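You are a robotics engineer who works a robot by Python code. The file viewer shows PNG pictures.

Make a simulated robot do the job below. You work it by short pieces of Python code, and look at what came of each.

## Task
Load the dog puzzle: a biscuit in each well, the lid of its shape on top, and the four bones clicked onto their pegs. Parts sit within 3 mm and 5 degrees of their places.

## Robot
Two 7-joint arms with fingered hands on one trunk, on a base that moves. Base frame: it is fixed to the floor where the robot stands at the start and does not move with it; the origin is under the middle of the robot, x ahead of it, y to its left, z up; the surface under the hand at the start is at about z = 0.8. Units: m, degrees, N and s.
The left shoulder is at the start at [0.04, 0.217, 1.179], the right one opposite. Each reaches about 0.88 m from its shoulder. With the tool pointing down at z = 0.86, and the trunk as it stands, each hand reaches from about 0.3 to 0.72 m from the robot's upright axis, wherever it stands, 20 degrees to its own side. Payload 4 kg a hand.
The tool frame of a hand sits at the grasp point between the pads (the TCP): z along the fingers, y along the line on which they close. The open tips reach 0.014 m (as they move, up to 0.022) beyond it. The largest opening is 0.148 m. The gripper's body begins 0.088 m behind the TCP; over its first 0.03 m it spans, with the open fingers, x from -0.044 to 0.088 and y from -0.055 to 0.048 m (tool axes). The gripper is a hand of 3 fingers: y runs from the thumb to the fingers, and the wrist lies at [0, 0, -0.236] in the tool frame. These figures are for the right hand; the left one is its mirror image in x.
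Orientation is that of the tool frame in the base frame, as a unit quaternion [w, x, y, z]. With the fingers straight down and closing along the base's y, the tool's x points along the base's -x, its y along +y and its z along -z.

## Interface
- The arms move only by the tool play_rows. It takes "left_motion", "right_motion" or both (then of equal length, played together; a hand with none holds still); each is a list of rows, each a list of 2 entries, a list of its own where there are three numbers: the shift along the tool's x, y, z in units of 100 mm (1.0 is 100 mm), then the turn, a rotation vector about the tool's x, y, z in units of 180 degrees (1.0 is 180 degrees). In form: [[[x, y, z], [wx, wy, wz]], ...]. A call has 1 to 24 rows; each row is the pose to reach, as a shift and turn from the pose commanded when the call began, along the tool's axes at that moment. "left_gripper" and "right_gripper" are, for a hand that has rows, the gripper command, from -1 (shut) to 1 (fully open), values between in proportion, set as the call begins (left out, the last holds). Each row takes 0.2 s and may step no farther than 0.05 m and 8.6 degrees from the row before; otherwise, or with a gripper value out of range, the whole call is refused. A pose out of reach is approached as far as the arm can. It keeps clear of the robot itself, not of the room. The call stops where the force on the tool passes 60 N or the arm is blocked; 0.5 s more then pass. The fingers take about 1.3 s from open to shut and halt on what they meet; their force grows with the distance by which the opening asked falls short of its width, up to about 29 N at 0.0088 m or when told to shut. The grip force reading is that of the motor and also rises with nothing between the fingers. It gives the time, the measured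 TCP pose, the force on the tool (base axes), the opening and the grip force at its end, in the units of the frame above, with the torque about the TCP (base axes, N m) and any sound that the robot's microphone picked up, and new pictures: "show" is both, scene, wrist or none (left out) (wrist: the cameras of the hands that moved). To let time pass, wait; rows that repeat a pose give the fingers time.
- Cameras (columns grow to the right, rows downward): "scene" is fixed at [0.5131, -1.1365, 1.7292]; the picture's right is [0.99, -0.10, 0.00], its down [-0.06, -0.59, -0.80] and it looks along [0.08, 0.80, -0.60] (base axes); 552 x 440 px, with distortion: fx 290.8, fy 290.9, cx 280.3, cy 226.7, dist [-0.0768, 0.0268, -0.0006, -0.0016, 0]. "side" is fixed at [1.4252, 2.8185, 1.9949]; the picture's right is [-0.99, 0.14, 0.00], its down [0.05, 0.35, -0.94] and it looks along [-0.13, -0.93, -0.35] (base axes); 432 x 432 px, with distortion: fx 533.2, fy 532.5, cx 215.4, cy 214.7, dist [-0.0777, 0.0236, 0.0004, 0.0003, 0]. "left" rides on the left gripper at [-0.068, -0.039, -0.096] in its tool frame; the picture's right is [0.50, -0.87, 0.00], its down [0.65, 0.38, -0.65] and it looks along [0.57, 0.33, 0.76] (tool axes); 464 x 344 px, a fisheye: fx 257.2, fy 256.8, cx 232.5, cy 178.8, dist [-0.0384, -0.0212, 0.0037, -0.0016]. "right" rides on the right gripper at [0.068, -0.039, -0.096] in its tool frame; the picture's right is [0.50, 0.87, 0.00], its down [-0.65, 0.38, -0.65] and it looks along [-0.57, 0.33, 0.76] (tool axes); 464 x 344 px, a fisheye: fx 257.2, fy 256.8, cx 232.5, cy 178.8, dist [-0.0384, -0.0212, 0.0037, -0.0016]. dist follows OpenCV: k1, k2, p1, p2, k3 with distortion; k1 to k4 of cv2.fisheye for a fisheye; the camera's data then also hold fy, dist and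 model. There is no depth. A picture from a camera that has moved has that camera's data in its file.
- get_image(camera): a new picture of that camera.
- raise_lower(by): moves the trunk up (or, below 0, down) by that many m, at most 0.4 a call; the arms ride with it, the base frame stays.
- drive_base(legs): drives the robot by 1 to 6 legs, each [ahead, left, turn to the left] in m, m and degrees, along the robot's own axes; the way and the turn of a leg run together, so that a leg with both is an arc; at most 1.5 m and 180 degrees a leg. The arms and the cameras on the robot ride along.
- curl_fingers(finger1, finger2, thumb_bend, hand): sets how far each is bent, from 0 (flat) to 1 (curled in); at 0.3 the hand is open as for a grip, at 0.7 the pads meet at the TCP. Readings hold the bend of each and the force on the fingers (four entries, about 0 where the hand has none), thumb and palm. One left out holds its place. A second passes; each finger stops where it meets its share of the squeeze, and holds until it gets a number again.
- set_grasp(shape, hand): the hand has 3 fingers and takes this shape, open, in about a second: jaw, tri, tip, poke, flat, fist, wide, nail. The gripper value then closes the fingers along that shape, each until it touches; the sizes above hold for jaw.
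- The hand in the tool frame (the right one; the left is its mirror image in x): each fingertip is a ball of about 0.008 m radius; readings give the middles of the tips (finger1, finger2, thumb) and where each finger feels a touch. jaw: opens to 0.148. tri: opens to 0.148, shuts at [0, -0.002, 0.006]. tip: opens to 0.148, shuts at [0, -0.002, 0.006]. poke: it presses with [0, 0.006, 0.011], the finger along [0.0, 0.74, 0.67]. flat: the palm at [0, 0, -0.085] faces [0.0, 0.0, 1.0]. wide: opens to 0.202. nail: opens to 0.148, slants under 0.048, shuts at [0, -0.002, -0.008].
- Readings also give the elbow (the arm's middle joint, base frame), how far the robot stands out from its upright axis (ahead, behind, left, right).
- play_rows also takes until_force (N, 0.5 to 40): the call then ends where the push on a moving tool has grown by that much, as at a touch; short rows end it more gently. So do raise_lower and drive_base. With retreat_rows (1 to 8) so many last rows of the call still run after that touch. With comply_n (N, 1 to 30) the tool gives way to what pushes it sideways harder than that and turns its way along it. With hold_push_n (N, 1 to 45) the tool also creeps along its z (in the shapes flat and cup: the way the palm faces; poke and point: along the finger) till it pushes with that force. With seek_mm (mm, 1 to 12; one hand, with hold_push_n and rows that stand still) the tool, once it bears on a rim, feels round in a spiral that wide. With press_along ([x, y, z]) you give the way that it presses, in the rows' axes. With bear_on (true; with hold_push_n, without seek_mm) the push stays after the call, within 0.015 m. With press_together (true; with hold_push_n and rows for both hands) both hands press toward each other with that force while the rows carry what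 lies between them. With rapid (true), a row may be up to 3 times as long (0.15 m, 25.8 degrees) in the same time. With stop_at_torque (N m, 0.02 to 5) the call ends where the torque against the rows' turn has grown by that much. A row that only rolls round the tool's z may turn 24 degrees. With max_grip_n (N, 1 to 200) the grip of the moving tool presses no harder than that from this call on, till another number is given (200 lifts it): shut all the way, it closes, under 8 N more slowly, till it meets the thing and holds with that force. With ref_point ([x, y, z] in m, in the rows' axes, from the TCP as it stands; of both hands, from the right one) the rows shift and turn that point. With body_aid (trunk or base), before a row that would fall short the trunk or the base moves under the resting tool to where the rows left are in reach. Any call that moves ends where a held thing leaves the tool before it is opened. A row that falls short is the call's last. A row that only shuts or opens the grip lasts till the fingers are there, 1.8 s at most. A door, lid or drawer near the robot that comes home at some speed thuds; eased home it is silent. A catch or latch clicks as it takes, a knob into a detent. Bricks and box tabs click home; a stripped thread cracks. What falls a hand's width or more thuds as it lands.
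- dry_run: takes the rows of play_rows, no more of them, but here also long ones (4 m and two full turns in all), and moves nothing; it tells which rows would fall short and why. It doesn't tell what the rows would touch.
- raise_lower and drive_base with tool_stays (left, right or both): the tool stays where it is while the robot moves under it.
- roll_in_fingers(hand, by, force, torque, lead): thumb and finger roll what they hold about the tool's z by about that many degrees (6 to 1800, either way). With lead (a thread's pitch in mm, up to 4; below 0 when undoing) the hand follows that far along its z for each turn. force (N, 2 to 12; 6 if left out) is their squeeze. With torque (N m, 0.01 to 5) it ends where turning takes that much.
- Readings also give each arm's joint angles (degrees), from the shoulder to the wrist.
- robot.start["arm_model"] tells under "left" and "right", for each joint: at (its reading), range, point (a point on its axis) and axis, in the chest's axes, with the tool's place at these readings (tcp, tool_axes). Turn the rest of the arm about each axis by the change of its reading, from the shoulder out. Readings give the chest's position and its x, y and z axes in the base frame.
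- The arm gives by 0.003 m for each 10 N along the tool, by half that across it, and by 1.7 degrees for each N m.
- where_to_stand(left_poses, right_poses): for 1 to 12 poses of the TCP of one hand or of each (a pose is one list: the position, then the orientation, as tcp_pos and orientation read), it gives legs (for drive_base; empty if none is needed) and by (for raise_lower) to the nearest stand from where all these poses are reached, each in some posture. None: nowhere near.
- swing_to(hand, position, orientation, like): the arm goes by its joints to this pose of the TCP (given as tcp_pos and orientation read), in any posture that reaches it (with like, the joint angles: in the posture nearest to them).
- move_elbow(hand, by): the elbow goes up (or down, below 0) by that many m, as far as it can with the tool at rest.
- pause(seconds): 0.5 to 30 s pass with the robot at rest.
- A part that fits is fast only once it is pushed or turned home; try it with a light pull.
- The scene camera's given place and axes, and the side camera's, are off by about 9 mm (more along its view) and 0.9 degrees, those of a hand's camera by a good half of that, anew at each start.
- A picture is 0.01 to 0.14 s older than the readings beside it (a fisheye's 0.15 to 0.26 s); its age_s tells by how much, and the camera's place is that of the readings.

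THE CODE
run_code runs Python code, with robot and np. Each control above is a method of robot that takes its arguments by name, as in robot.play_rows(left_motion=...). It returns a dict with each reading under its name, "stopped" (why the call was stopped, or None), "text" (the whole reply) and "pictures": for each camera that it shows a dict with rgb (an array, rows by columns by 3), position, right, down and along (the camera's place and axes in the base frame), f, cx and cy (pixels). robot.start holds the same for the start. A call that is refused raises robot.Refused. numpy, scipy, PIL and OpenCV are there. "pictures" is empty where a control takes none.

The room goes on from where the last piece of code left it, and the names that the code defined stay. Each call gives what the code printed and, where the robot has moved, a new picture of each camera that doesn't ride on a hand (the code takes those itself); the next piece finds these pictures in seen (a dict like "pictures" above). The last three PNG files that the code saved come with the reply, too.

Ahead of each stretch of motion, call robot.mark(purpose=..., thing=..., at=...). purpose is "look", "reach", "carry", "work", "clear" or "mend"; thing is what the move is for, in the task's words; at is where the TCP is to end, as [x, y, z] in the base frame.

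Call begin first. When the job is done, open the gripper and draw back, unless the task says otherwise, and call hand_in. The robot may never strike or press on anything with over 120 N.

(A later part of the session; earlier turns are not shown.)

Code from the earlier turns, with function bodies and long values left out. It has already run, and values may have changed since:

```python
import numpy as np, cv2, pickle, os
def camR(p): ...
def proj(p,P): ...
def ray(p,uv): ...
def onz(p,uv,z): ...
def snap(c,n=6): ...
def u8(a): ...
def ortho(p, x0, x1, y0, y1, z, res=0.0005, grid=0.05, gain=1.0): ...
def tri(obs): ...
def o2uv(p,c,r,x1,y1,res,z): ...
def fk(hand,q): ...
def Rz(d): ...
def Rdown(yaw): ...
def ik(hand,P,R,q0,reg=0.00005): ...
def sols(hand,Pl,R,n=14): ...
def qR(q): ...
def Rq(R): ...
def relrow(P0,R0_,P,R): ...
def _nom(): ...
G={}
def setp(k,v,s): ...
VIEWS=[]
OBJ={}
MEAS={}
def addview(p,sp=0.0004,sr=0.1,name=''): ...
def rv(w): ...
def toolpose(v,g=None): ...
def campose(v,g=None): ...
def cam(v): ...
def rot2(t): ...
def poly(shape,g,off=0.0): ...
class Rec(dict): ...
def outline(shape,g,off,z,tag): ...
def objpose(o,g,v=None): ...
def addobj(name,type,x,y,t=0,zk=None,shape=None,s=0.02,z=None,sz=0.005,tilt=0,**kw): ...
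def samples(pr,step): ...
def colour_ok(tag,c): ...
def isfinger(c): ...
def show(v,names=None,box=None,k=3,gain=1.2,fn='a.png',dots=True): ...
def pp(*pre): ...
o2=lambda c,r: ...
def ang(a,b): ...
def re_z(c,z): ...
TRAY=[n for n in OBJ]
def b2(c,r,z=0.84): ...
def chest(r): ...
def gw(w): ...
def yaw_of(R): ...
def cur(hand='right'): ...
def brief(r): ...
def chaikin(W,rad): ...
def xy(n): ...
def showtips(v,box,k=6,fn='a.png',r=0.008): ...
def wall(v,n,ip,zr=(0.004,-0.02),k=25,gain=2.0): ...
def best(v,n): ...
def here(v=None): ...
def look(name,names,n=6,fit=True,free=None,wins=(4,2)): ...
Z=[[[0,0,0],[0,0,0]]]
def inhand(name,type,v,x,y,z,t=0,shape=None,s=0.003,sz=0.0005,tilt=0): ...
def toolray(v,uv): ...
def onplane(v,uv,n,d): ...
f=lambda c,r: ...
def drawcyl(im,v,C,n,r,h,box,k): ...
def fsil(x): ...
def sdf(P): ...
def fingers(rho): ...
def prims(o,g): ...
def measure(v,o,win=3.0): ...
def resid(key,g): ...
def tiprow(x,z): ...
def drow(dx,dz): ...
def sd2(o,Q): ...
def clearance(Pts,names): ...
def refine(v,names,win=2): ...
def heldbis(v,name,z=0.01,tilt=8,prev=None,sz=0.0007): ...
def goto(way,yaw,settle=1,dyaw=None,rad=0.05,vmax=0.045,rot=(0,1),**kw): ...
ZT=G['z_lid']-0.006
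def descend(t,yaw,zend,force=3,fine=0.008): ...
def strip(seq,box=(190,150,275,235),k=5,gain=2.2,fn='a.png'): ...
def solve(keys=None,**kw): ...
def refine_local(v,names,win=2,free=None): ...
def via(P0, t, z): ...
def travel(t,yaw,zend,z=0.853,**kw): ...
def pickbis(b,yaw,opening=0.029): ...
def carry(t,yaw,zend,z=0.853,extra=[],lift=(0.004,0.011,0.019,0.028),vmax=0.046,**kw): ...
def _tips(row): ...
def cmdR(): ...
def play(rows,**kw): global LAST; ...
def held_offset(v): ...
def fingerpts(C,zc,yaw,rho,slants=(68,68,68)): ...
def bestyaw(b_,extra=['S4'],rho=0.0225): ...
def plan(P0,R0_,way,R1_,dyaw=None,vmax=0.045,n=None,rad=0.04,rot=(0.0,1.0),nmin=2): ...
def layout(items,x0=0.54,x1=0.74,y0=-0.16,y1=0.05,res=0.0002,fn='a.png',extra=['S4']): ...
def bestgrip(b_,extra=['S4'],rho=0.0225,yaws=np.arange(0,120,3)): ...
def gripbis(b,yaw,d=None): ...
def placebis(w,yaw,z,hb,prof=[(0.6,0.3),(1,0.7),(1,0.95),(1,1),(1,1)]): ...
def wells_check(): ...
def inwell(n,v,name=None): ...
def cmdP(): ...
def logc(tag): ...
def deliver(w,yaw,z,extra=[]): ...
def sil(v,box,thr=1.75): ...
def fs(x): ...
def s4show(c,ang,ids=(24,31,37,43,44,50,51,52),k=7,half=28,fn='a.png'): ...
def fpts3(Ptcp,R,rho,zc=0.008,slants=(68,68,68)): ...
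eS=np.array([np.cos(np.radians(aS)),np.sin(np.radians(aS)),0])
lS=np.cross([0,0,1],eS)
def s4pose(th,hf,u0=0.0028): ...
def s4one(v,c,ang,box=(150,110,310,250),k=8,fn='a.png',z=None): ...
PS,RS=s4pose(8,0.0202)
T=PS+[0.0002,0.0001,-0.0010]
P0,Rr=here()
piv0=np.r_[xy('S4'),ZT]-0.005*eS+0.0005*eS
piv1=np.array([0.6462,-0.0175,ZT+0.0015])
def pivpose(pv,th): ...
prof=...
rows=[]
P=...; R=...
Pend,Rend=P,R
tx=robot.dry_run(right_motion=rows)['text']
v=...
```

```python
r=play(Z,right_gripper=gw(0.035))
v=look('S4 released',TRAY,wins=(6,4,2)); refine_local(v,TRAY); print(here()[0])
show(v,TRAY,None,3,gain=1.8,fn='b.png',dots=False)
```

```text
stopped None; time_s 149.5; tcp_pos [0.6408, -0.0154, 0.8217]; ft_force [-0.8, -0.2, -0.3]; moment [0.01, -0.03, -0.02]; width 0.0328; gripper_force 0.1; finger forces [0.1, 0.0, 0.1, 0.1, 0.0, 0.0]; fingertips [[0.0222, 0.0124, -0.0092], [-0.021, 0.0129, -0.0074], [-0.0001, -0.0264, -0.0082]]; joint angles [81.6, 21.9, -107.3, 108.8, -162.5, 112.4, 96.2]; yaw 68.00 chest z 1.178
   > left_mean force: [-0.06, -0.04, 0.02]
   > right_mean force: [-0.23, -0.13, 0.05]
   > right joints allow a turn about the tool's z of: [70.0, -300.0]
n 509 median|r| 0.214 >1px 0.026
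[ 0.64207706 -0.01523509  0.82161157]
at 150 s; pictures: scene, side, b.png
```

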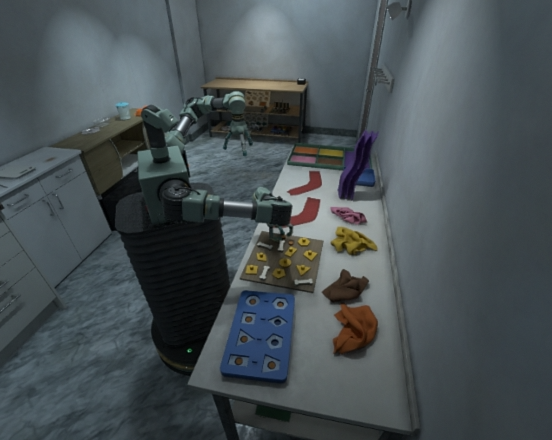

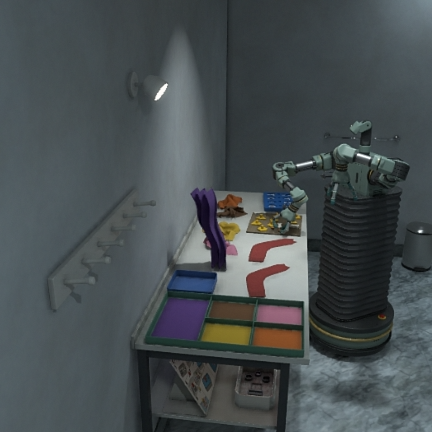

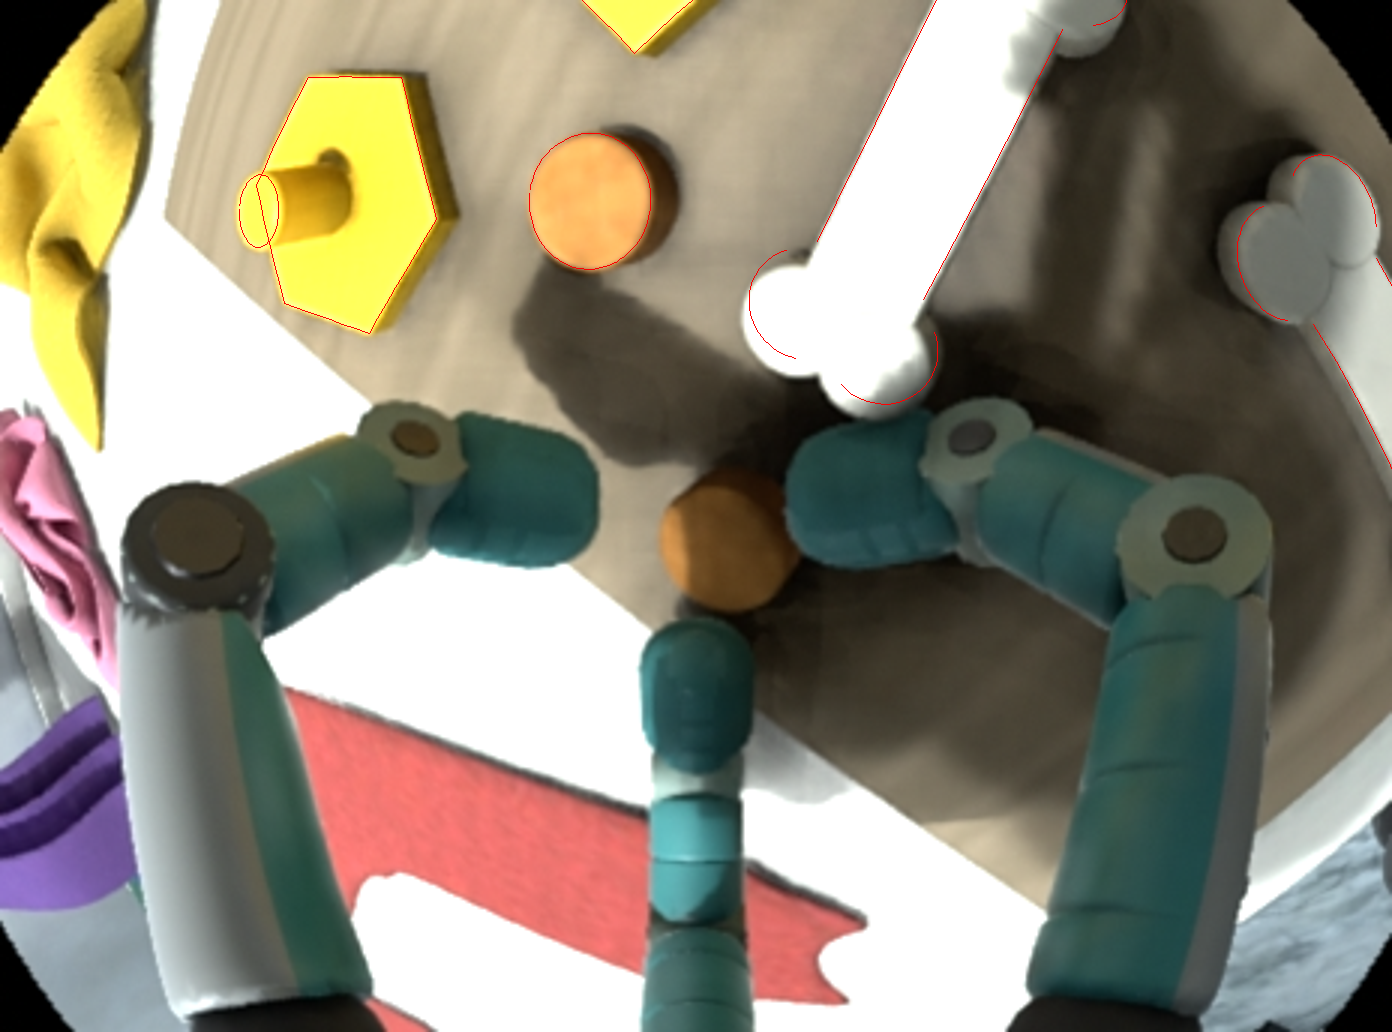

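```python
for k in [k for k in MEAS if k[1]=='N2' and k[0]<v['id']-1]: MEAS.pop(k)
c=onz(cam(v),np.array([[728,545]])/3.,G['z_bis'])[0]; print(c)
addobj('B8','bis',c[0],c[1],0,'z_bis'); 
for win in (6,4,2):
    for n in ('B8','N2'): measure(v,OBJ[n],win)
    solve([k for k in MEAS if k[1] in('B8','N2')],free=lambda u:u.startswith('B8.') or u.startswith('N2.'))
print(xy('B8'),xy('N2'),np.degrees(G['N2.t'])); TRAY.append('B8')
bestyaw('B8',extra=[]); print(bestgrip('B1',extra=[]))
show(v,['B8','N2'],(170,80,330,230),6,gain=1.8,fn='b.png')
```

```text
[ 0.63628922 -0.01486987  0.82140542]
n 401 median|r| 0.194 >1px 0.147
n 403 median|r| 0.157 >1px 0.025
n 404 median|r| 0.153 >1px 0.027
[ 0.63744062 -0.01340486] [ 0.62091521 -0.08103383] -102.76089538014216
B8 [ 0.637 -0.013] 7.1 58 [48, 50, 52, 54, 56, 58, 60, 62, 64, 66, 68]
B1 (np.float64(0.001275263611208523), 75, array([-0.002, -0.003]), np.float64(0.0014555411749817226), np.float64(0.0025013232945589707))
(75, array([-0.002, -0.003]))
at 150 s; pictures: b.png
```

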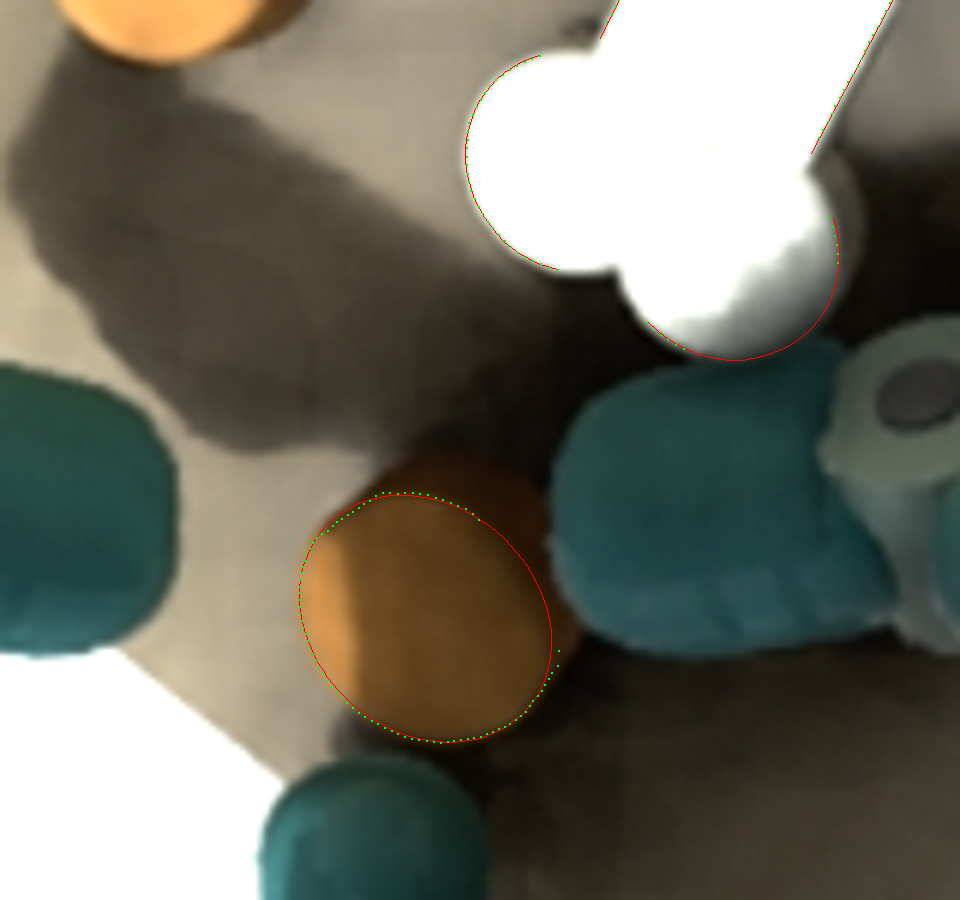

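```python
t=xy('B8'); robot.mark(purpose='reach',thing='biscuit',at=[float(t[0]),float(t[1]),0.809])
r=goto([[t[0],t[1],0.8205]],60,right_gripper=gw(0.029))
v=look('B8 hover',TRAY,wins=(6,4,2)); refine_local(v,TRAY); print(here()[0],xy('B8'))
ok=gripbis('B8',60); print(ok)
show(VIEWS[-1],TRAY,None,3,gain=1.8,fn='b.png',dots=False)
```

```text
stopped None; time_s 151.0; tcp_pos [0.638, -0.0136, 0.8206]; ft_force [0.3, -0.3, -0.2]; moment [-0.01, 0.0, 0.0]; width 0.0291; gripper_force 0.1; finger forces [0.1, 0.0, 0.2, 0.0, 0.1, 0.1]; fingertips [[0.0194, 0.0101, -0.0089], [-0.0201, 0.011, -0.0091], [0.0, -0.0228, -0.0089]]; joint angles [78.2, 29.6, -94.9, 96.6, -131.2, 96.5, 86.9]; yaw 60.26 chest z 1.1811
   > right joints allow a turn about the tool's z of: [110.0, -270.0]
n 696 median|r| 0.175 >1px 0.029
[ 0.63786173 -0.01294847  0.82042587] [ 0.63756427 -0.01344228]
stopped stopped in row 6 (right hand): the force on the tool changed by as much as was asked; the commanded pose now lies on the row's line, as far along as the tool got; time_s 152.8; tcp_pos [0.6369, -0.0136, 0.8091]; ft_force [0.1, -0.4, 1.6]; moment [0.01, -0.02, -0.02]; width 0.0292; gripper_force 0.0; finger forces [0.0, 0.0, 0.0, 0.0, 1.7, 0.0]; fingertips [[0.0194, 0.0101, -0.0089], [-0.0201, 0.011, -0.0091], [-0.0001, -0.0216, -0.0092]]; joint angles [76.7, 29.6, -94.5, 95.4, -130.8, 95.4, 86.5]; yaw 59.75 chest z 1.181
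   > right_touch: [-, -, [-0.0005, -0.0221, -0.0003]]
   > right joints allow a turn about the tool's z of: [110.0, -270.0]
   > stopped in row 6 (right hand): the force on the tool changed by as much as was asked; the commanded pose now lies on the row's line, as far along as the tool got
n 539 median|r| 0.175 >1px 0.02
touch z 0.8091932013255224 xy error [-0.6 -0.1]
stopped None; time_s 154.4; tcp_pos [0.6369, -0.0128, 0.8079]; ft_force [-0.4, -1.1, 4.2]; moment [-0.04, -0.04, -0.02]; width 0.0232; gripper_force 8.0; finger forces [3.7, 3.4, 0.0, 0.0, 5.1, 0.0]; fingertips [[0.0141, 0.0079, -0.0119], [-0.0147, 0.008, -0.0112], [0.0005, -0.0181, -0.0097]]; joint angles [76.6, 29.6, -94.5, 95.1, -130.8, 95.2, 86.4]; yaw 59.75 chest z 1.1811
   > left_mean force: [-0.18, 0.0, -0.04]
   > right_mean force: [-0.22, -0.38, 3.59]
   > right_touch: [[0.0091, 0.0055, -0.0111], [-0.0098, 0.0049, -0.0112], [-0.0004, -0.0122, -0.0077]]
   > right joints allow a turn about the tool's z of: [110.0, -270.0]
n 547 median|r| 0.168 >1px 0.031
[ 0.63629417 -0.01319721  0.80780739]
True
at 154 s; pictures: scene, side, b.png
```

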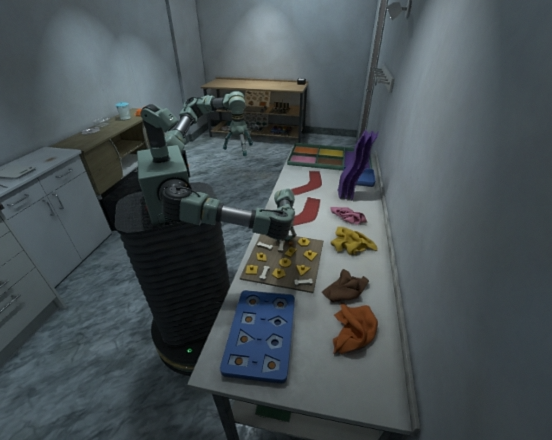

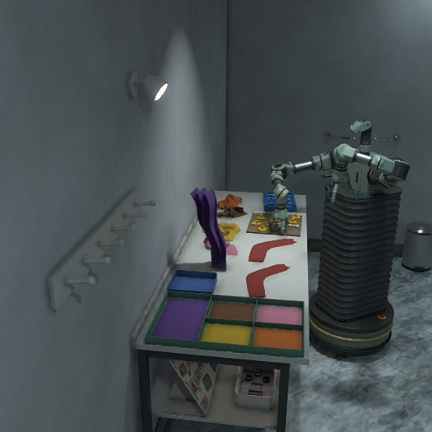

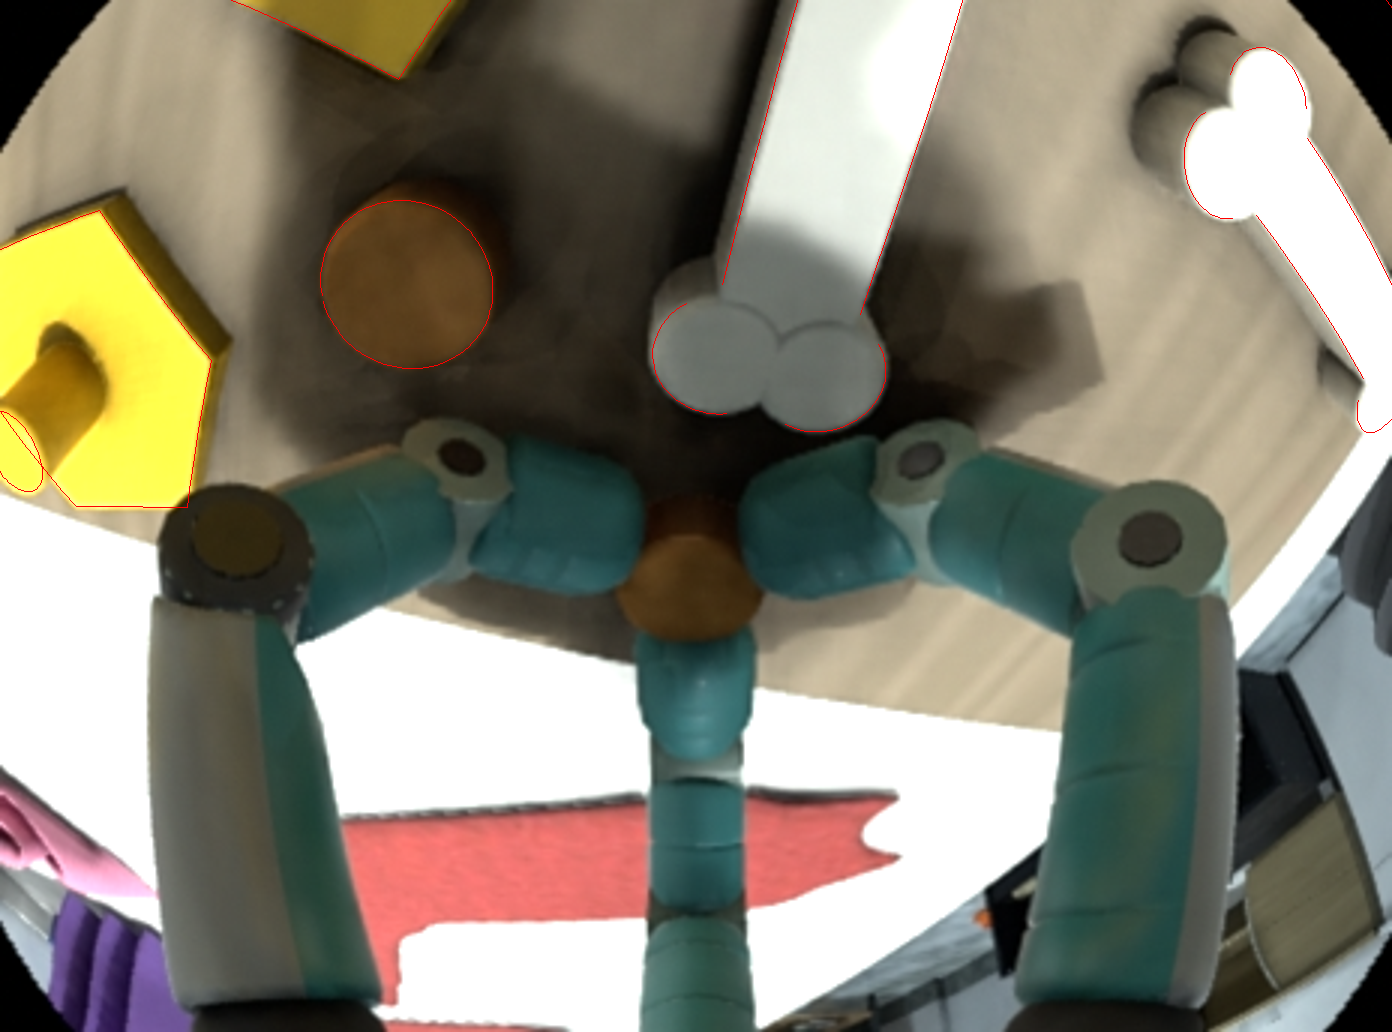

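```python
ok=deliver('Rpen',65,0.827); print(ok)
```

```text
stopped None; time_s 160.0; tcp_pos [0.5507, -0.5865, 0.8371]; ft_force [-0.2, 0.6, 0.1]; moment [-0.01, -0.01, 0.0]; width 0.0203; gripper_force 1.6; finger forces [0.7, 1.6, 0.1, 0.1, 1.2, 0.0]; fingertips [[0.0144, 0.0082, -0.0083], [-0.0154, 0.009, -0.0091], [0.0004, -0.0177, -0.0086]]; joint angles [77.6, 102.2, -101.3, 94.9, -112.0, 79.0, 12.9]; yaw 64.93 chest z 1.1802
   > right_touch: [[0.0094, 0.0065, -0.0091], [-0.0102, 0.0051, -0.0091], [-0.0007, -0.0111, -0.0078]]
   > right joints allow a turn about the tool's z of: [160.0, -180.0]
n 1146 median|r| 0.129 >1px 0.014
HB10.x=0.89(0.34)  HB10.y=-0.24(0.23)  HB10.t=-0.00(0.06)  HB10.z=11.34(0.37)  HB10.rx=-0.83(1.02)  HB10.ry=0.69(0.71)  
[ 0.55132676 -0.58465019  0.83616098] [ 0.5525533  -0.58501789]
Rpen hover actual - commanded mm [-0.1  0.5 -0.5] reading - commanded [-0.7 -1.4  0.4]
stopped None; time_s 161.2; tcp_pos [0.552, -0.5881, 0.8279]; ft_force [0.5, -0.3, 0.3]; moment [0.02, 0.01, 0.01]; width 0.021; gripper_force 2.6; finger forces [0.8, 1.5, 0.0, 0.0, 1.1, 0.0]; fingertips [[0.0144, 0.0082, -0.0083], [-0.015, 0.008, -0.0083], [0.0004, -0.0177, -0.0086]]; joint angles [77.4, 101.8, -102.9, 93.8, -110.2, 76.1, 12.8]; yaw 65.00 chest z 1.1802
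   > right_touch: [[0.0089, 0.0056, -0.009], [-0.0097, 0.0057, -0.009], [-0.0018, -0.0111, -0.008]]
   > right joints allow a turn about the tool's z of: [160.0, -180.0]
n 1145 median|r| 0.143 >1px 0.004
HB11.x=0.86(0.35)  HB11.y=0.25(0.19)  HB11.t=0.00(0.06)  HB11.z=11.34(0.37)  HB11.rx=-3.27(0.80)  HB11.ry=0.55(0.69)  
error mm [-0.2 -0.8] z 0.8278
stopped None; time_s 162.4; tcp_pos [0.552, -0.5881, 0.828]; ft_force [0.9, -0.1, -0.1]; moment [0.01, -0.01, -0.02]; width 0.0291; gripper_force 0.0; finger forces [0.0, 0.0, 0.1, 0.1, 0.0, 0.0]; fingertips [[0.0192, 0.0123, -0.0083], [-0.0191, 0.0111, -0.0084], [-0.0001, -0.0218, -0.009]]; joint angles [77.4, 101.8, -102.9, 93.8, -110.2, 76.1, 12.8]; yaw 65.00 chest z 1.1802
   > left_mean force: [-0.01, 0.08, 0.04]
   > right_mean force: [-0.1, -0.07, -0.15]
   > right joints allow a turn about the tool's z of: [160.0, -180.0]
n 1274 median|r| 0.129 >1px 0.005
Wpen offset mm [-0.2  0.2] top below floor 2.2 tilt [-2.  -0.9]
Rpen low actual - commanded mm [-0.2  0.2 -0.1] reading - commanded [-0.2 -1.2  0.2]
True
at 162 s; pictures: scene, side, a.png
```

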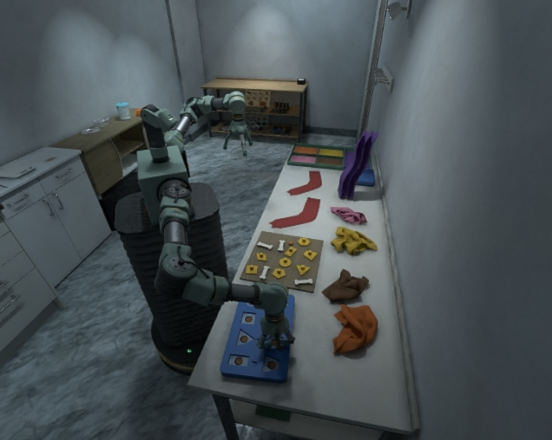

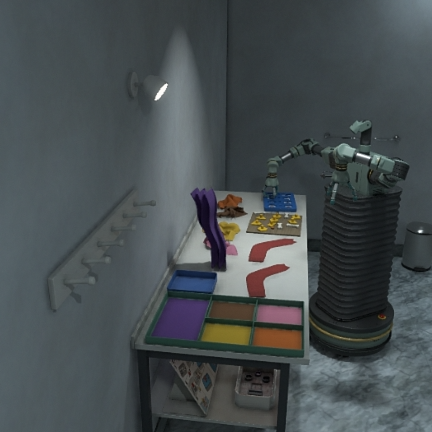

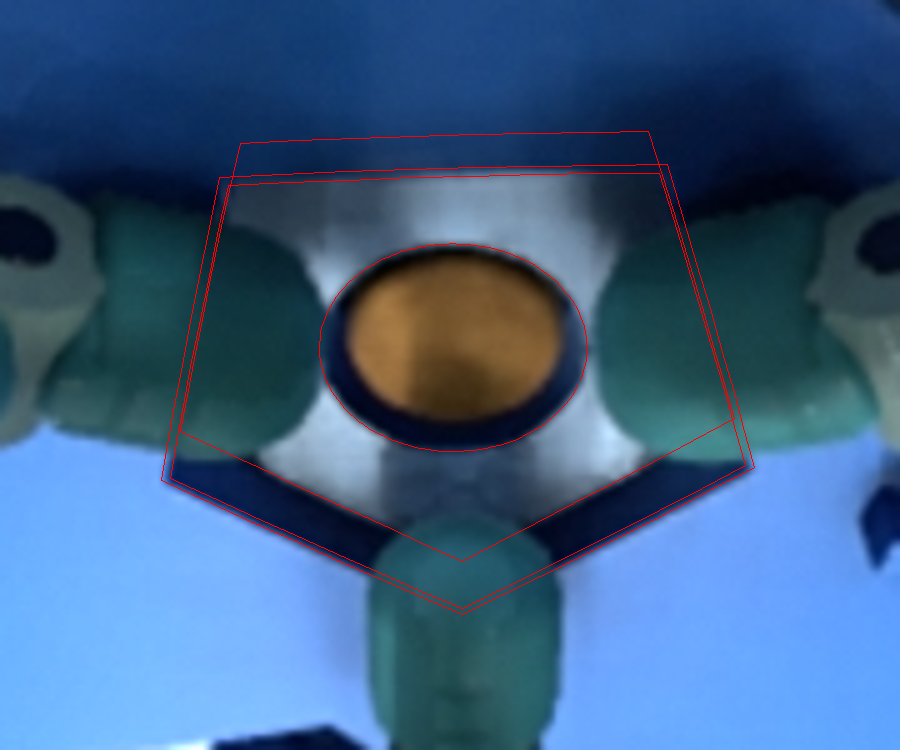

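```python
for y in range(60,92,4): print(y,[round(1000*clearance(fingerpts(xy('B1')+d,ZT+0.0075,y,0.0225),[n for n in TRAY if n!='B1']),1) for d in np.array([[0,0],[-.001,-.001],[-.001,-.002],[-.002,-.002],[-.002,-.003]])])
yB,dB=bestgrip('B1',extra=[])
v=pickbis('B1',yB)
```

```text
60 [np.float64(-5.0), np.float64(-5.6), np.float64(-5.4), np.float64(-6.1), np.float64(-5.9)]
64 [np.float64(-3.2), np.float64(-3.9), np.float64(-3.7), np.float64(-4.5), np.float64(-4.3)]
68 [np.float64(-1.1), np.float64(-1.8), np.float64(-1.6), np.float64(-2.5), np.float64(-2.3)]
72 [np.float64(0.2), np.float64(0.4), np.float64(0.6), np.float64(-0.3), np.float64(-0.1)]
76 [np.float64(-0.7), np.float64(-0.1), np.float64(0.1), np.float64(0.5), np.float64(0.7)]
80 [np.float64(-1.5), np.float64(-0.9), np.float64(-0.7), np.float64(-0.3), np.float64(-0.1)]
84 [np.float64(-2.1), np.float64(-1.6), np.float64(-1.4), np.float64(-1.0), np.float64(-0.8)]
88 [np.float64(-2.7), np.float64(-2.1), np.float64(-2.0), np.float64(-1.6), np.float64(-1.4)]
B1 (np.float64(0.0012805272518576264), 75, array([-0.002, -0.003]), np.float64(0.001460804815630826), np.float64(0.0025013232945589707))
stopped None; time_s 166.9; tcp_pos [0.6707, -0.0638, 0.8386]; ft_force [-0.3, 0.2, 0.9]; moment [-0.01, 0.03, 0.0]; width 0.029; gripper_force 0.0; finger forces [0.1, 0.0, 0.0, 0.0, 0.0, 0.1]; fingertips [[0.0192, 0.0123, -0.0083], [-0.0196, 0.0109, -0.0076], [-0.0001, -0.0218, -0.009]]; joint angles [80.7, 36.3, -94.8, 95.5, -127.8, 96.1, 64.0]; yaw 75.14 chest z 1.1801
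   > right joints allow a turn about the tool's z of: [130.0, -240.0]
n 767 median|r| 0.254 >1px 0.065
[ 0.66940957 -0.06230016  0.83846852] [ 0.66959771 -0.06296537]
at 167 s; pictures: scene, side
```

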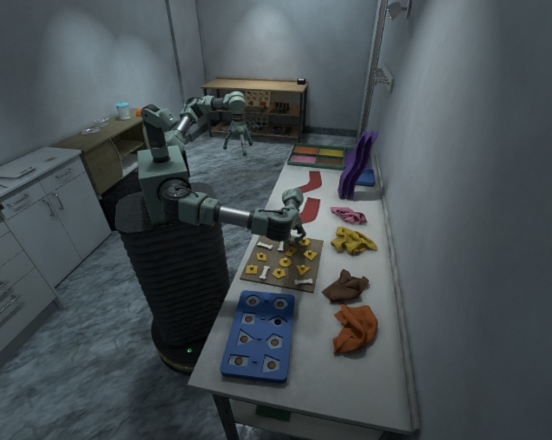

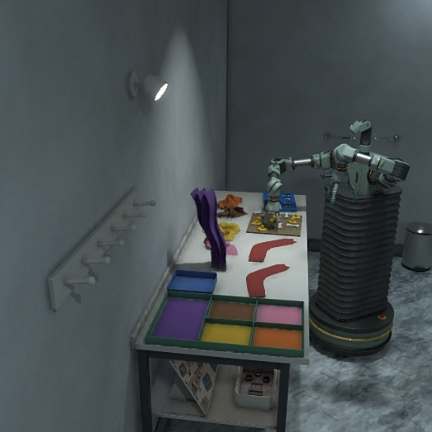

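```python
ok=gripbis('B1',73.5,d=np.array([-0.001,-0.0005])); print(ok)
show(VIEWS[-1],TRAY,None,3,gain=1.8,fn='b.png',dots=False)
```

```text
stopped stopped in row 9 (right hand): the force on the tool changed by as much as was asked; the commanded pose now lies on the row's line, as far along as the tool got; time_s 169.1; tcp_pos [0.6703, -0.0649, 0.8123]; ft_force [-0.4, 0.5, 1.5]; moment [0.01, -0.13, 0.03]; width 0.0286; gripper_force 0.0; finger forces [0.0, 0.0, 0.0, 0.0, 1.8, 0.1]; fingertips [[0.0192, 0.0123, -0.0083], [-0.0196, 0.0109, -0.0076], [-0.0007, -0.0219, -0.0084]]; joint angles [77.6, 35.8, -95.0, 94.0, -129.4, 93.8, 66.1]; yaw 73.42 chest z 1.1801
   > right_touch: [-, -, [-0.0018, -0.0448, -0.0053]]
   > right joints allow a turn about the tool's z of: [130.0, -250.0]
   > stopped in row 9 (right hand): the force on the tool changed by as much as was asked; the commanded pose now lies on the row's line, as far along as the tool got
n 767 median|r| 0.162 >1px 0.042
touch z 0.8114382202046205 xy error [ 1.1 -1.3]
stopped None; time_s 170.9; tcp_pos [0.6685, -0.065, 0.8106]; ft_force [-0.2, -0.3, 3.2]; moment [0.05, 0.02, 0.01]; width 0.0233; gripper_force 9.5; finger forces [3.7, 3.9, 0.1, 0.1, 3.2, 0.0]; fingertips [[0.0151, 0.0085, -0.0116], [-0.0143, 0.0083, -0.0113], [-0.0004, -0.0182, -0.0098]]; joint angles [77.4, 35.8, -95.0, 93.9, -129.5, 93.6, 66.2]; yaw 73.42 chest z 1.1801
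   > left_mean force: [-0.17, -0.07, 0.09]
   > right_mean force: [-0.11, -0.14, 3.28]
   > right_touch: [[0.0097, 0.0059, -0.0101], [-0.0092, 0.0051, -0.01], [0.0003, -0.0114, -0.01]]
   > right joints allow a turn about the tool's z of: [130.0, -250.0]
n 809 median|r| 0.168 >1px 0.037
[ 0.6694314  -0.06473562  0.81011067]
True
at 171 s; pictures: scene, side, b.png
```

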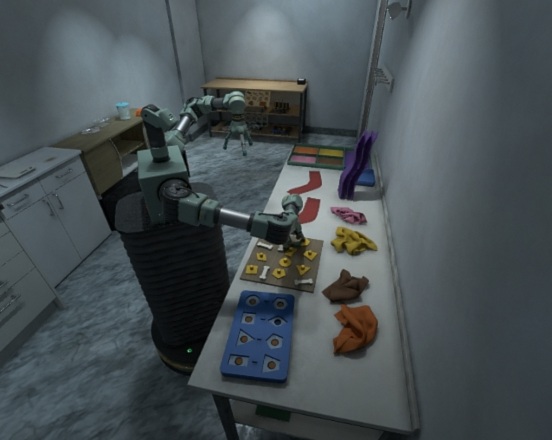

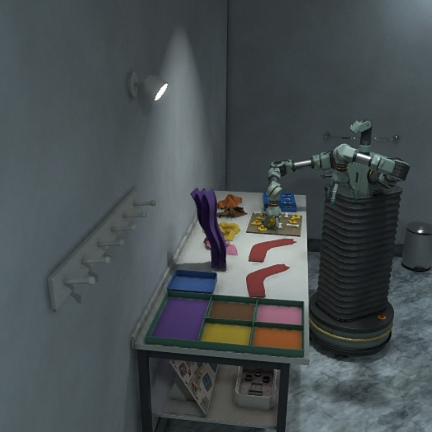

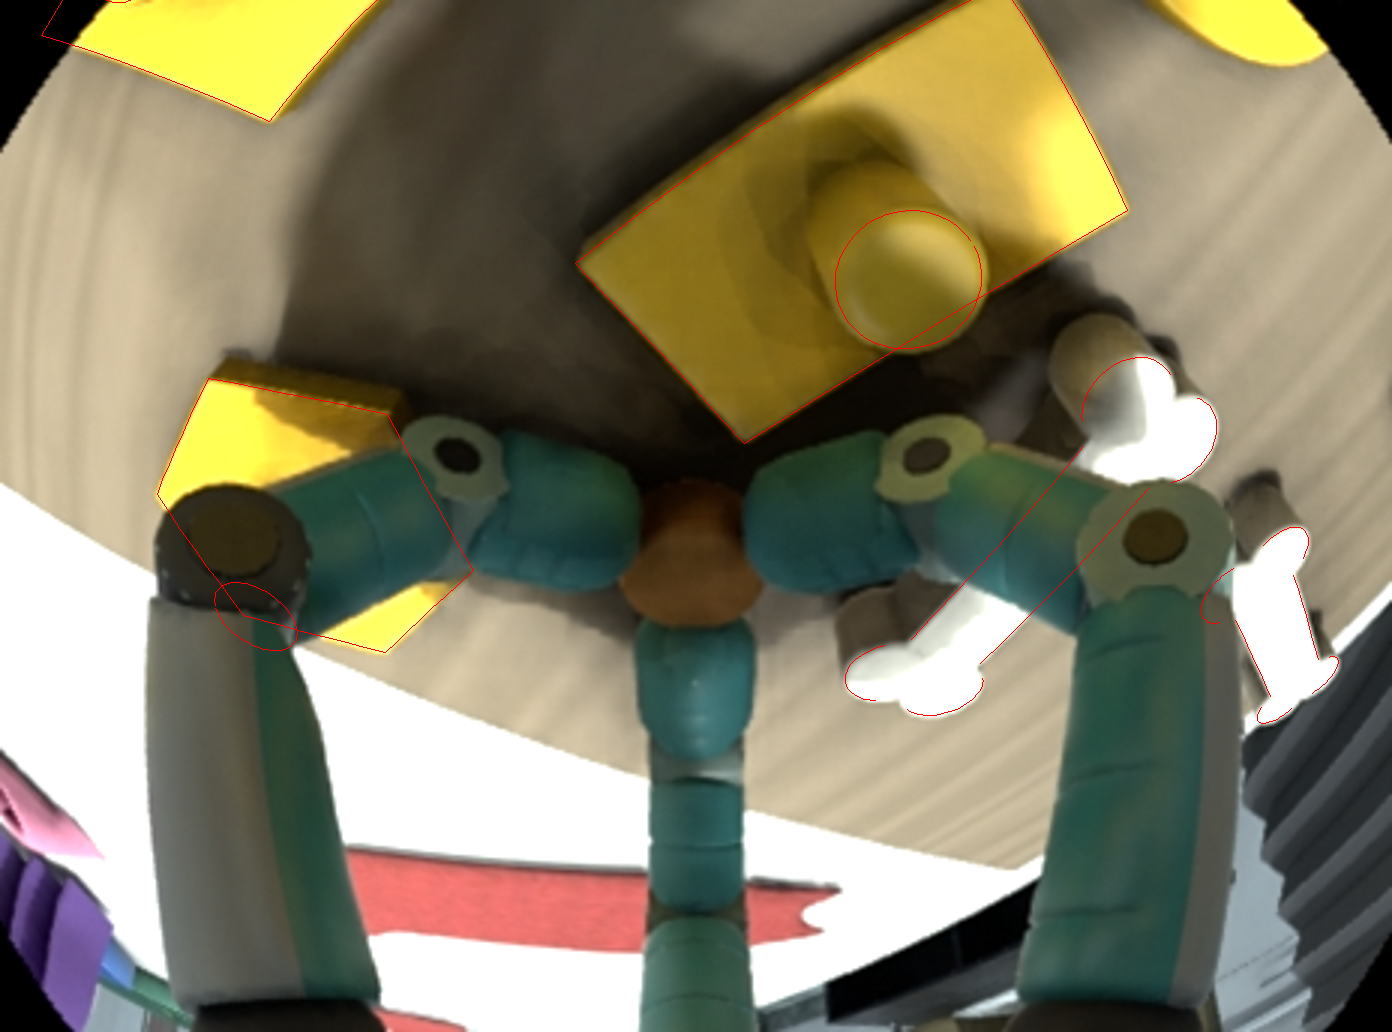

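```python
P0,Rr=here(); best=[]
for dx in np.arange(-0.012,0.0121,0.002):
    for dy in np.arange(-0.012,0.0201,0.002):
        for y in (55,60,65,70,75,80):
            c=clearance(fingerpts(P0[:2]+[dx,dy],ZT+0.0065,y,0.0225),TRAY); best.append((round(c*1000,1),round(np.hypot(dx,dy)*1000,1),round(dx*1000),round(dy*1000),y))
for L in (4,6,8,10,12,14,16,20): print(L,max(b for b in best if b[1]<=L))
```

```text
4 (np.float64(0.8), np.float64(4.0), 0, -4, 70)
6 (np.float64(1.2), np.float64(6.0), 0, -6, 70)
8 (np.float64(2.1), np.float64(7.2), 4, -6, 65)
10 (np.float64(2.1), np.float64(10.0), 8, -6, 60)
12 (np.float64(2.6), np.float64(10.8), 10, -4, 55)
14 (np.float64(2.6), np.float64(10.8), 10, -4, 55)
16 (np.float64(2.6), np.float64(10.8), 10, -4, 55)
20 (np.float64(2.6), np.float64(10.8), 10, -4, 55)
at 171 s; pictures: none, as the robot has not moved
```

```python
best=[]; near=['Lhex','Lrec','N2']
for dx in np.arange(-0.012,0.0161,0.002):
    for dy in np.arange(-0.012,0.0501,0.002):
        for y in range(15,125,5):
            c=clearance(fingerpts(P0[:2]+[dx,dy],ZT+0.0065,y,0.0225),near); best.append((round(c*1000,1),round(np.hypot(dx,dy)*1000,1),round(dx*1000),round(dy*1000),y))
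for L in (4,8,12,16,20,25,30,40,50): print(L,max(b for b in best if b[1]<=L), max(b for b in best if b[1]<=L and 50<=b[4]<=100))
```

```text
4 (np.float64(0.8), np.float64(4.0), 0, -4, 70) (np.float64(0.8), np.float64(4.0), 0, -4, 70)
8 (np.float64(2.1), np.float64(7.2), 4, -6, 65) (np.float64(2.1), np.float64(7.2), 4, -6, 65)
12 (np.float64(2.6), np.float64(10.8), 10, -4, 55) (np.float64(2.6), np.float64(10.8), 10, -4, 55)
16 (np.float64(2.7), np.float64(13.4), 12, -6, 50) (np.float64(2.7), np.float64(13.4), 12, -6, 50)
20 (np.float64(4.7), np.float64(20.0), -12, 16, 105) (np.float64(3.7), np.float64(20.0), -12, 16, 100)
25 (np.float64(6.7), np.float64(23.3), -12, 20, 110) (np.float64(4.6), np.float64(21.6), -12, 18, 100)
30 (np.float64(9.3), np.float64(29.1), 8, 28, 15) (np.float64(4.7), np.float64(28.6), -6, 28, 100)
40 (np.float64(15.9), np.float64(40.0), 0, 40, 15) (np.float64(6.2), np.float64(40.0), 0, 40, 100)
50 (np.float64(20.4), np.float64(48.4), -6, 48, 15) (np.float64(10.9), np.float64(48.7), 8, 48, 100)
at 171 s; pictures: none, as the robot has not moved
```

```python
P0,Rr=here(); T=P0[:2]+[-0.012,0.019]; y0=yaw_of(Rr); rows=[]
for u,w_,h in [(0.05,0,0.003),(0.35,0.25,0.004),(0.7,0.52,0.004),(0.95,0.79,0.003),(1,1,0.0015),(1,1,0.001)]:
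    P=np.r_[P0[:2]+(T-P0[:2])*u,P0[2]+h]; yy=y0+(102-y0)*w_; rows.append(relrow(P0,Rr,P,Rdown(yy)))
    print(round(1000*clearance(fingerpts(P[:2],P[2]+0.0085,yy,0.0175),TRAY),1),end=' ')
robot.mark(purpose='mend',thing='biscuit (grip too shallow beside a lid)',at=[float(T[0]),float(T[1]),0.809])
r=play(rows)
v=look('B1 shifted',TRAY,wins=(6,4,2)); print(here()[0],T); held_offset(v)
show(VIEWS[-1],TRAY,None,3,gain=1.8,fn='b.png',dots=False)
```

```text
4.5 4.3 4.0 2.2 3.2 3.2 stopped None; time_s 172.7; tcp_pos [0.6568, -0.046, 0.8116]; ft_force [0.5, -0.9, 2.4]; moment [0.01, 0.04, 0.0]; width 0.0213; gripper_force 4.7; finger forces [4.5, 5.1, 0.1, 0.0, 5.1, 0.0]; fingertips [[0.0147, 0.0073, -0.0102], [-0.0143, 0.0081, -0.0098], [0.0003, -0.0173, -0.0089]]; joint angles [80.4, 32.9, -99.6, 94.7, -126.7, 91.1, 42.4]; yaw 102.02 chest z 1.1801
   > right_touch: [[0.0092, 0.0066, -0.0082], [-0.0091, 0.0052, -0.0081], [-0.0004, -0.012, -0.0091]]
   > right joints allow a turn about the tool's z of: [150.0, -220.0]
n 670 median|r| 0.339 >1px 0.116
[ 0.65756245 -0.0455324   0.81097034] [ 0.6574314  -0.04573562]
HB12.x=-1.18(0.40)  HB12.y=-1.04(0.23)  HB12.t=0.00(0.06)  HB12.z=11.40(0.43)  HB12.rx=-2.06(0.98)  HB12.ry=0.58(0.79)
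at 173 s; pictures: scene, side, b.png
```

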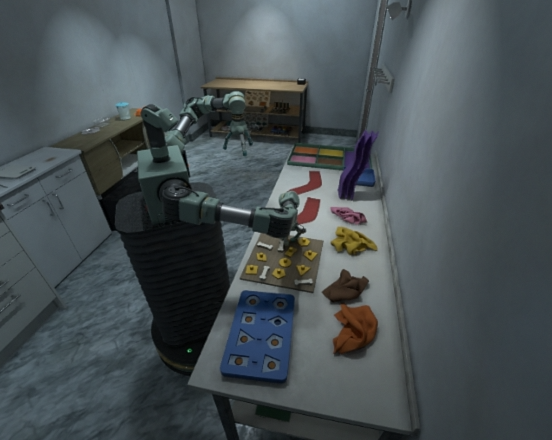

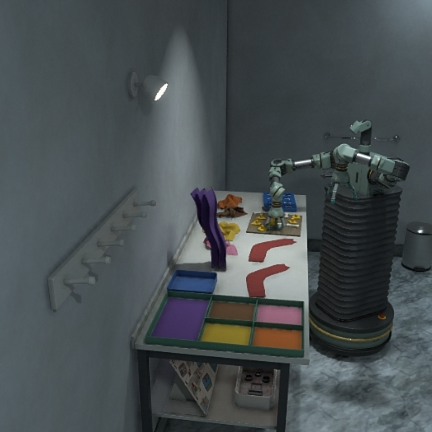

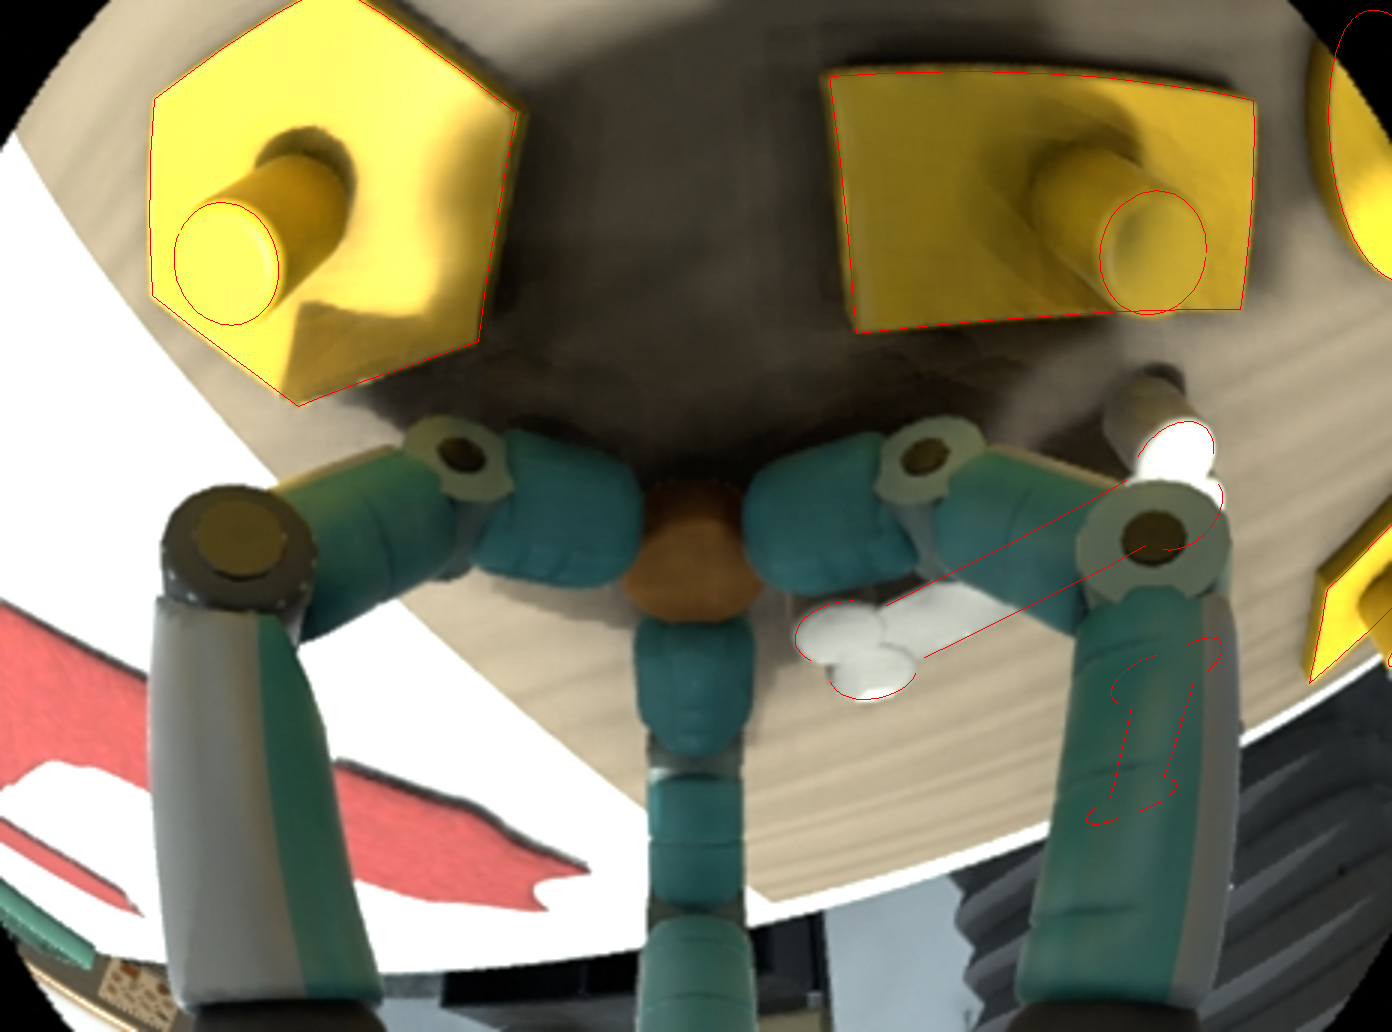

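```python
P0,Rr=here()
r=play(Z,right_gripper=gw(0.027))
r=play([relrow(P0,Rr,P0+[0,0,-d],Rr) for d in (0.0015,0.003,0.0045)],until_force=3)
v=look('B1 touch2',TRAY,wins=(4,2)); print(here()[0])
if here()[0][2]<0.8098:
    r=play(Z*2,right_gripper=gw(0.0205),hold_push_n=3)
    v=look('B1 grip2',TRAY,wins=(4,2)); print(here()[0]); held_offset(v)
```

```text
stopped None; time_s 173.9; tcp_pos [0.6566, -0.0457, 0.81]; ft_force [-0.1, 0.7, -0.4]; moment [-0.03, 0.02, 0.04]; width 0.0267; gripper_force 0.0; finger forces [0.0, 0.0, 0.0, 0.0, 0.0, 0.1]; fingertips [[0.0176, 0.011, -0.0097], [-0.0168, 0.0099, -0.0087], [0.0, -0.0214, -0.0094]]; joint angles [80.3, 32.9, -99.6, 94.7, -126.8, 91.0, 42.6]; yaw 101.93 chest z 1.1801
   > left_mean force: [-0.04, 0.18, 0.25]
   > right_mean force: [0.12, 0.08, 1.23]
   > right joints allow a turn about the tool's z of: [150.0, -220.0]
stopped stopped in row 3 (right hand): the force on the tool changed by as much as was asked; the commanded pose now lies on the row's line, as far along as the tool got; time_s 175.1; tcp_pos [0.6564, -0.0448, 0.8096]; ft_force [0.5, 0.4, 1.7]; moment [0.02, 0.0, 0.01]; width 0.0267; gripper_force 0.1; finger forces [0.0, 0.4, 0.0, 0.0, 1.0, 0.0]; fingertips [[0.0187, 0.0106, -0.0082], [-0.0177, 0.0109, -0.0079], [0.0004, -0.0208, -0.0078]]; joint angles [80.2, 32.9, -99.6, 94.7, -126.9, 90.9, 42.6]; yaw 101.93 chest z 1.1801
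   > right_touch: [-, [-0.0183, 0.0092, 0.0], [0.0002, -0.0205, -0.0003]]
   > right joints allow a turn about the tool's z of: [150.0, -220.0]
   > stopped in row 3 (right hand): the force on the tool changed by as much as was asked; the commanded pose now lies on the row's line, as far along as the tool got
n 677 median|r| 0.341 >1px 0.096
[ 0.65750071 -0.04559917  0.80935545]
stopped None; time_s 176.3; tcp_pos [0.6574, -0.0453, 0.8092]; ft_force [-0.7, -0.2, 2.8]; moment [0.02, -0.02, 0.0]; width 0.0223; gripper_force 4.5; finger forces [3.4, 4.0, 0.1, 0.0, 5.4, 0.1]; fingertips [[0.0156, 0.0082, -0.0101], [-0.014, 0.0093, -0.0097], [0.0, -0.0174, -0.0098]]; joint angles [80.0, 32.8, -99.6, 94.3, -126.9, 90.8, 42.6]; yaw 101.93 chest z 1.1801
   > left_mean force: [-0.14, -0.06, 0.44]
   > right_mean force: [0.06, -0.41, 1.03]
   > right_touch: [[0.0088, 0.0041, -0.0104], [-0.0103, 0.0051, -0.009], [0.0003, -0.0129, -0.0076]]
   > right joints allow a turn about the tool's z of: [150.0, -220.0]
n 700 median|r| 0.375 >1px 0.137
[ 0.65770463 -0.04561154  0.80770081]
HB13.x=2.03(0.35)  HB13.y=0.49(0.20)  HB13.t=-0.00(0.06)  HB13.z=11.93(0.36)  HB13.rx=-0.65(0.81)  HB13.ry=-2.08(0.74)
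at 176 s; pictures: scene, side
```

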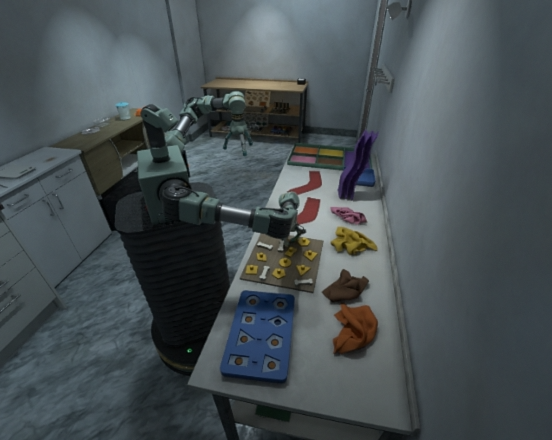

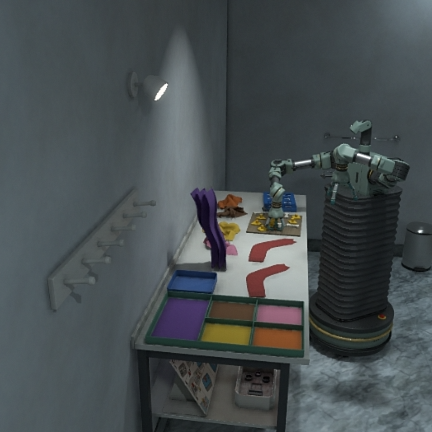

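```python
ok=deliver('Rdia',78,0.8285); print(ok)
```

```text
stopped None; time_s 181.6; tcp_pos [0.5673, -0.5046, 0.837]; ft_force [-0.3, -0.1, 0.3]; moment [0.01, 0.0, 0.03]; width 0.0213; gripper_force 3.0; finger forces [0.7, 0.8, 0.0, 0.1, 0.9, 0.0]; fingertips [[0.0158, 0.0086, -0.0081], [-0.0147, 0.0077, -0.0094], [0.0006, -0.0183, -0.0082]]; joint angles [83.5, 97.9, -104.7, 105.8, -118.7, 82.3, 14.8]; yaw 78.23 chest z 1.1801
   > right_touch: [[0.0092, 0.0062, -0.0089], [-0.0104, 0.0053, -0.0086], [-0.0004, -0.0119, -0.0075]]
   > right joints allow a turn about the tool's z of: [160.0, -190.0]
n 1301 median|r| 0.121 >1px 0.007
HB14.x=0.50(0.44)  HB14.y=-0.72(0.25)  HB14.t=0.00(0.06)  HB14.z=11.53(0.37)  HB14.rx=0.12(1.04)  HB14.ry=-1.33(1.32)  
[ 0.56720472 -0.5046506   0.83707412] [ 0.56880015 -0.50514663]
Rdia hover actual - commanded mm [ 0.4  0.3 -0. ] reading - commanded [ 0.5  0.3 -0.1]
stopped None; time_s 183.2; tcp_pos [0.5674, -0.507, 0.8285]; ft_force [-0.8, -0.5, 0.2]; moment [-0.04, -0.04, -0.02]; width 0.0201; gripper_force 2.3; finger forces [1.8, 2.1, 0.0, 0.1, 2.0, 0.0]; fingertips [[0.0152, 0.0088, -0.0093], [-0.0147, 0.0077, -0.0094], [0.0006, -0.0183, -0.0082]]; joint angles [82.9, 97.7, -106.0, 105.1, -117.6, 79.2, 15.4]; yaw 78.23 chest z 1.1801
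   > right_touch: [[0.0089, 0.006, -0.0088], [-0.0096, 0.0052, -0.0094], [-0.0006, -0.0122, -0.0077]]
   > right joints allow a turn about the tool's z of: [160.0, -190.0]
n 1273 median|r| 0.134 >1px 0.004
HB15.x=0.66(0.45)  HB15.y=-0.15(0.27)  HB15.t=0.00(0.06)  HB15.z=12.12(0.37)  HB15.rx=0.29(1.05)  HB15.ry=-0.46(1.32)  
error mm [-1.  0.] z 0.828
stopped None; time_s 184.3; tcp_pos [0.5675, -0.507, 0.8286]; ft_force [0.5, 0.3, 0.2]; moment [0.01, 0.01, 0.0]; width 0.0278; gripper_force 0.1; finger forces [0.0, 0.0, 0.0, 0.1, 0.1, 0.0]; fingertips [[0.0194, 0.0108, -0.0076], [-0.0193, 0.0112, -0.009], [-0.0003, -0.0224, -0.0081]]; joint angles [82.9, 97.7, -106.0, 105.1, -117.6, 79.2, 15.4]; yaw 78.23 chest z 1.1801
   > left_mean force: [0.06, 0.05, 0.03]
   > right_mean force: [0.19, 0.08, -0.14]
   > right joints allow a turn about the tool's z of: [160.0, -190.0]
n 1442 median|r| 0.138 >1px 0.006
Wdia offset mm [0.6 1.3] top below floor 2.0 tilt [-4.9  1.5]
Rdia low actual - commanded mm [-0.3  1.  -0.7] reading - commanded [-0.4 -0.3 -0.2]
True
at 184 s; pictures: scene, side, a.png
```

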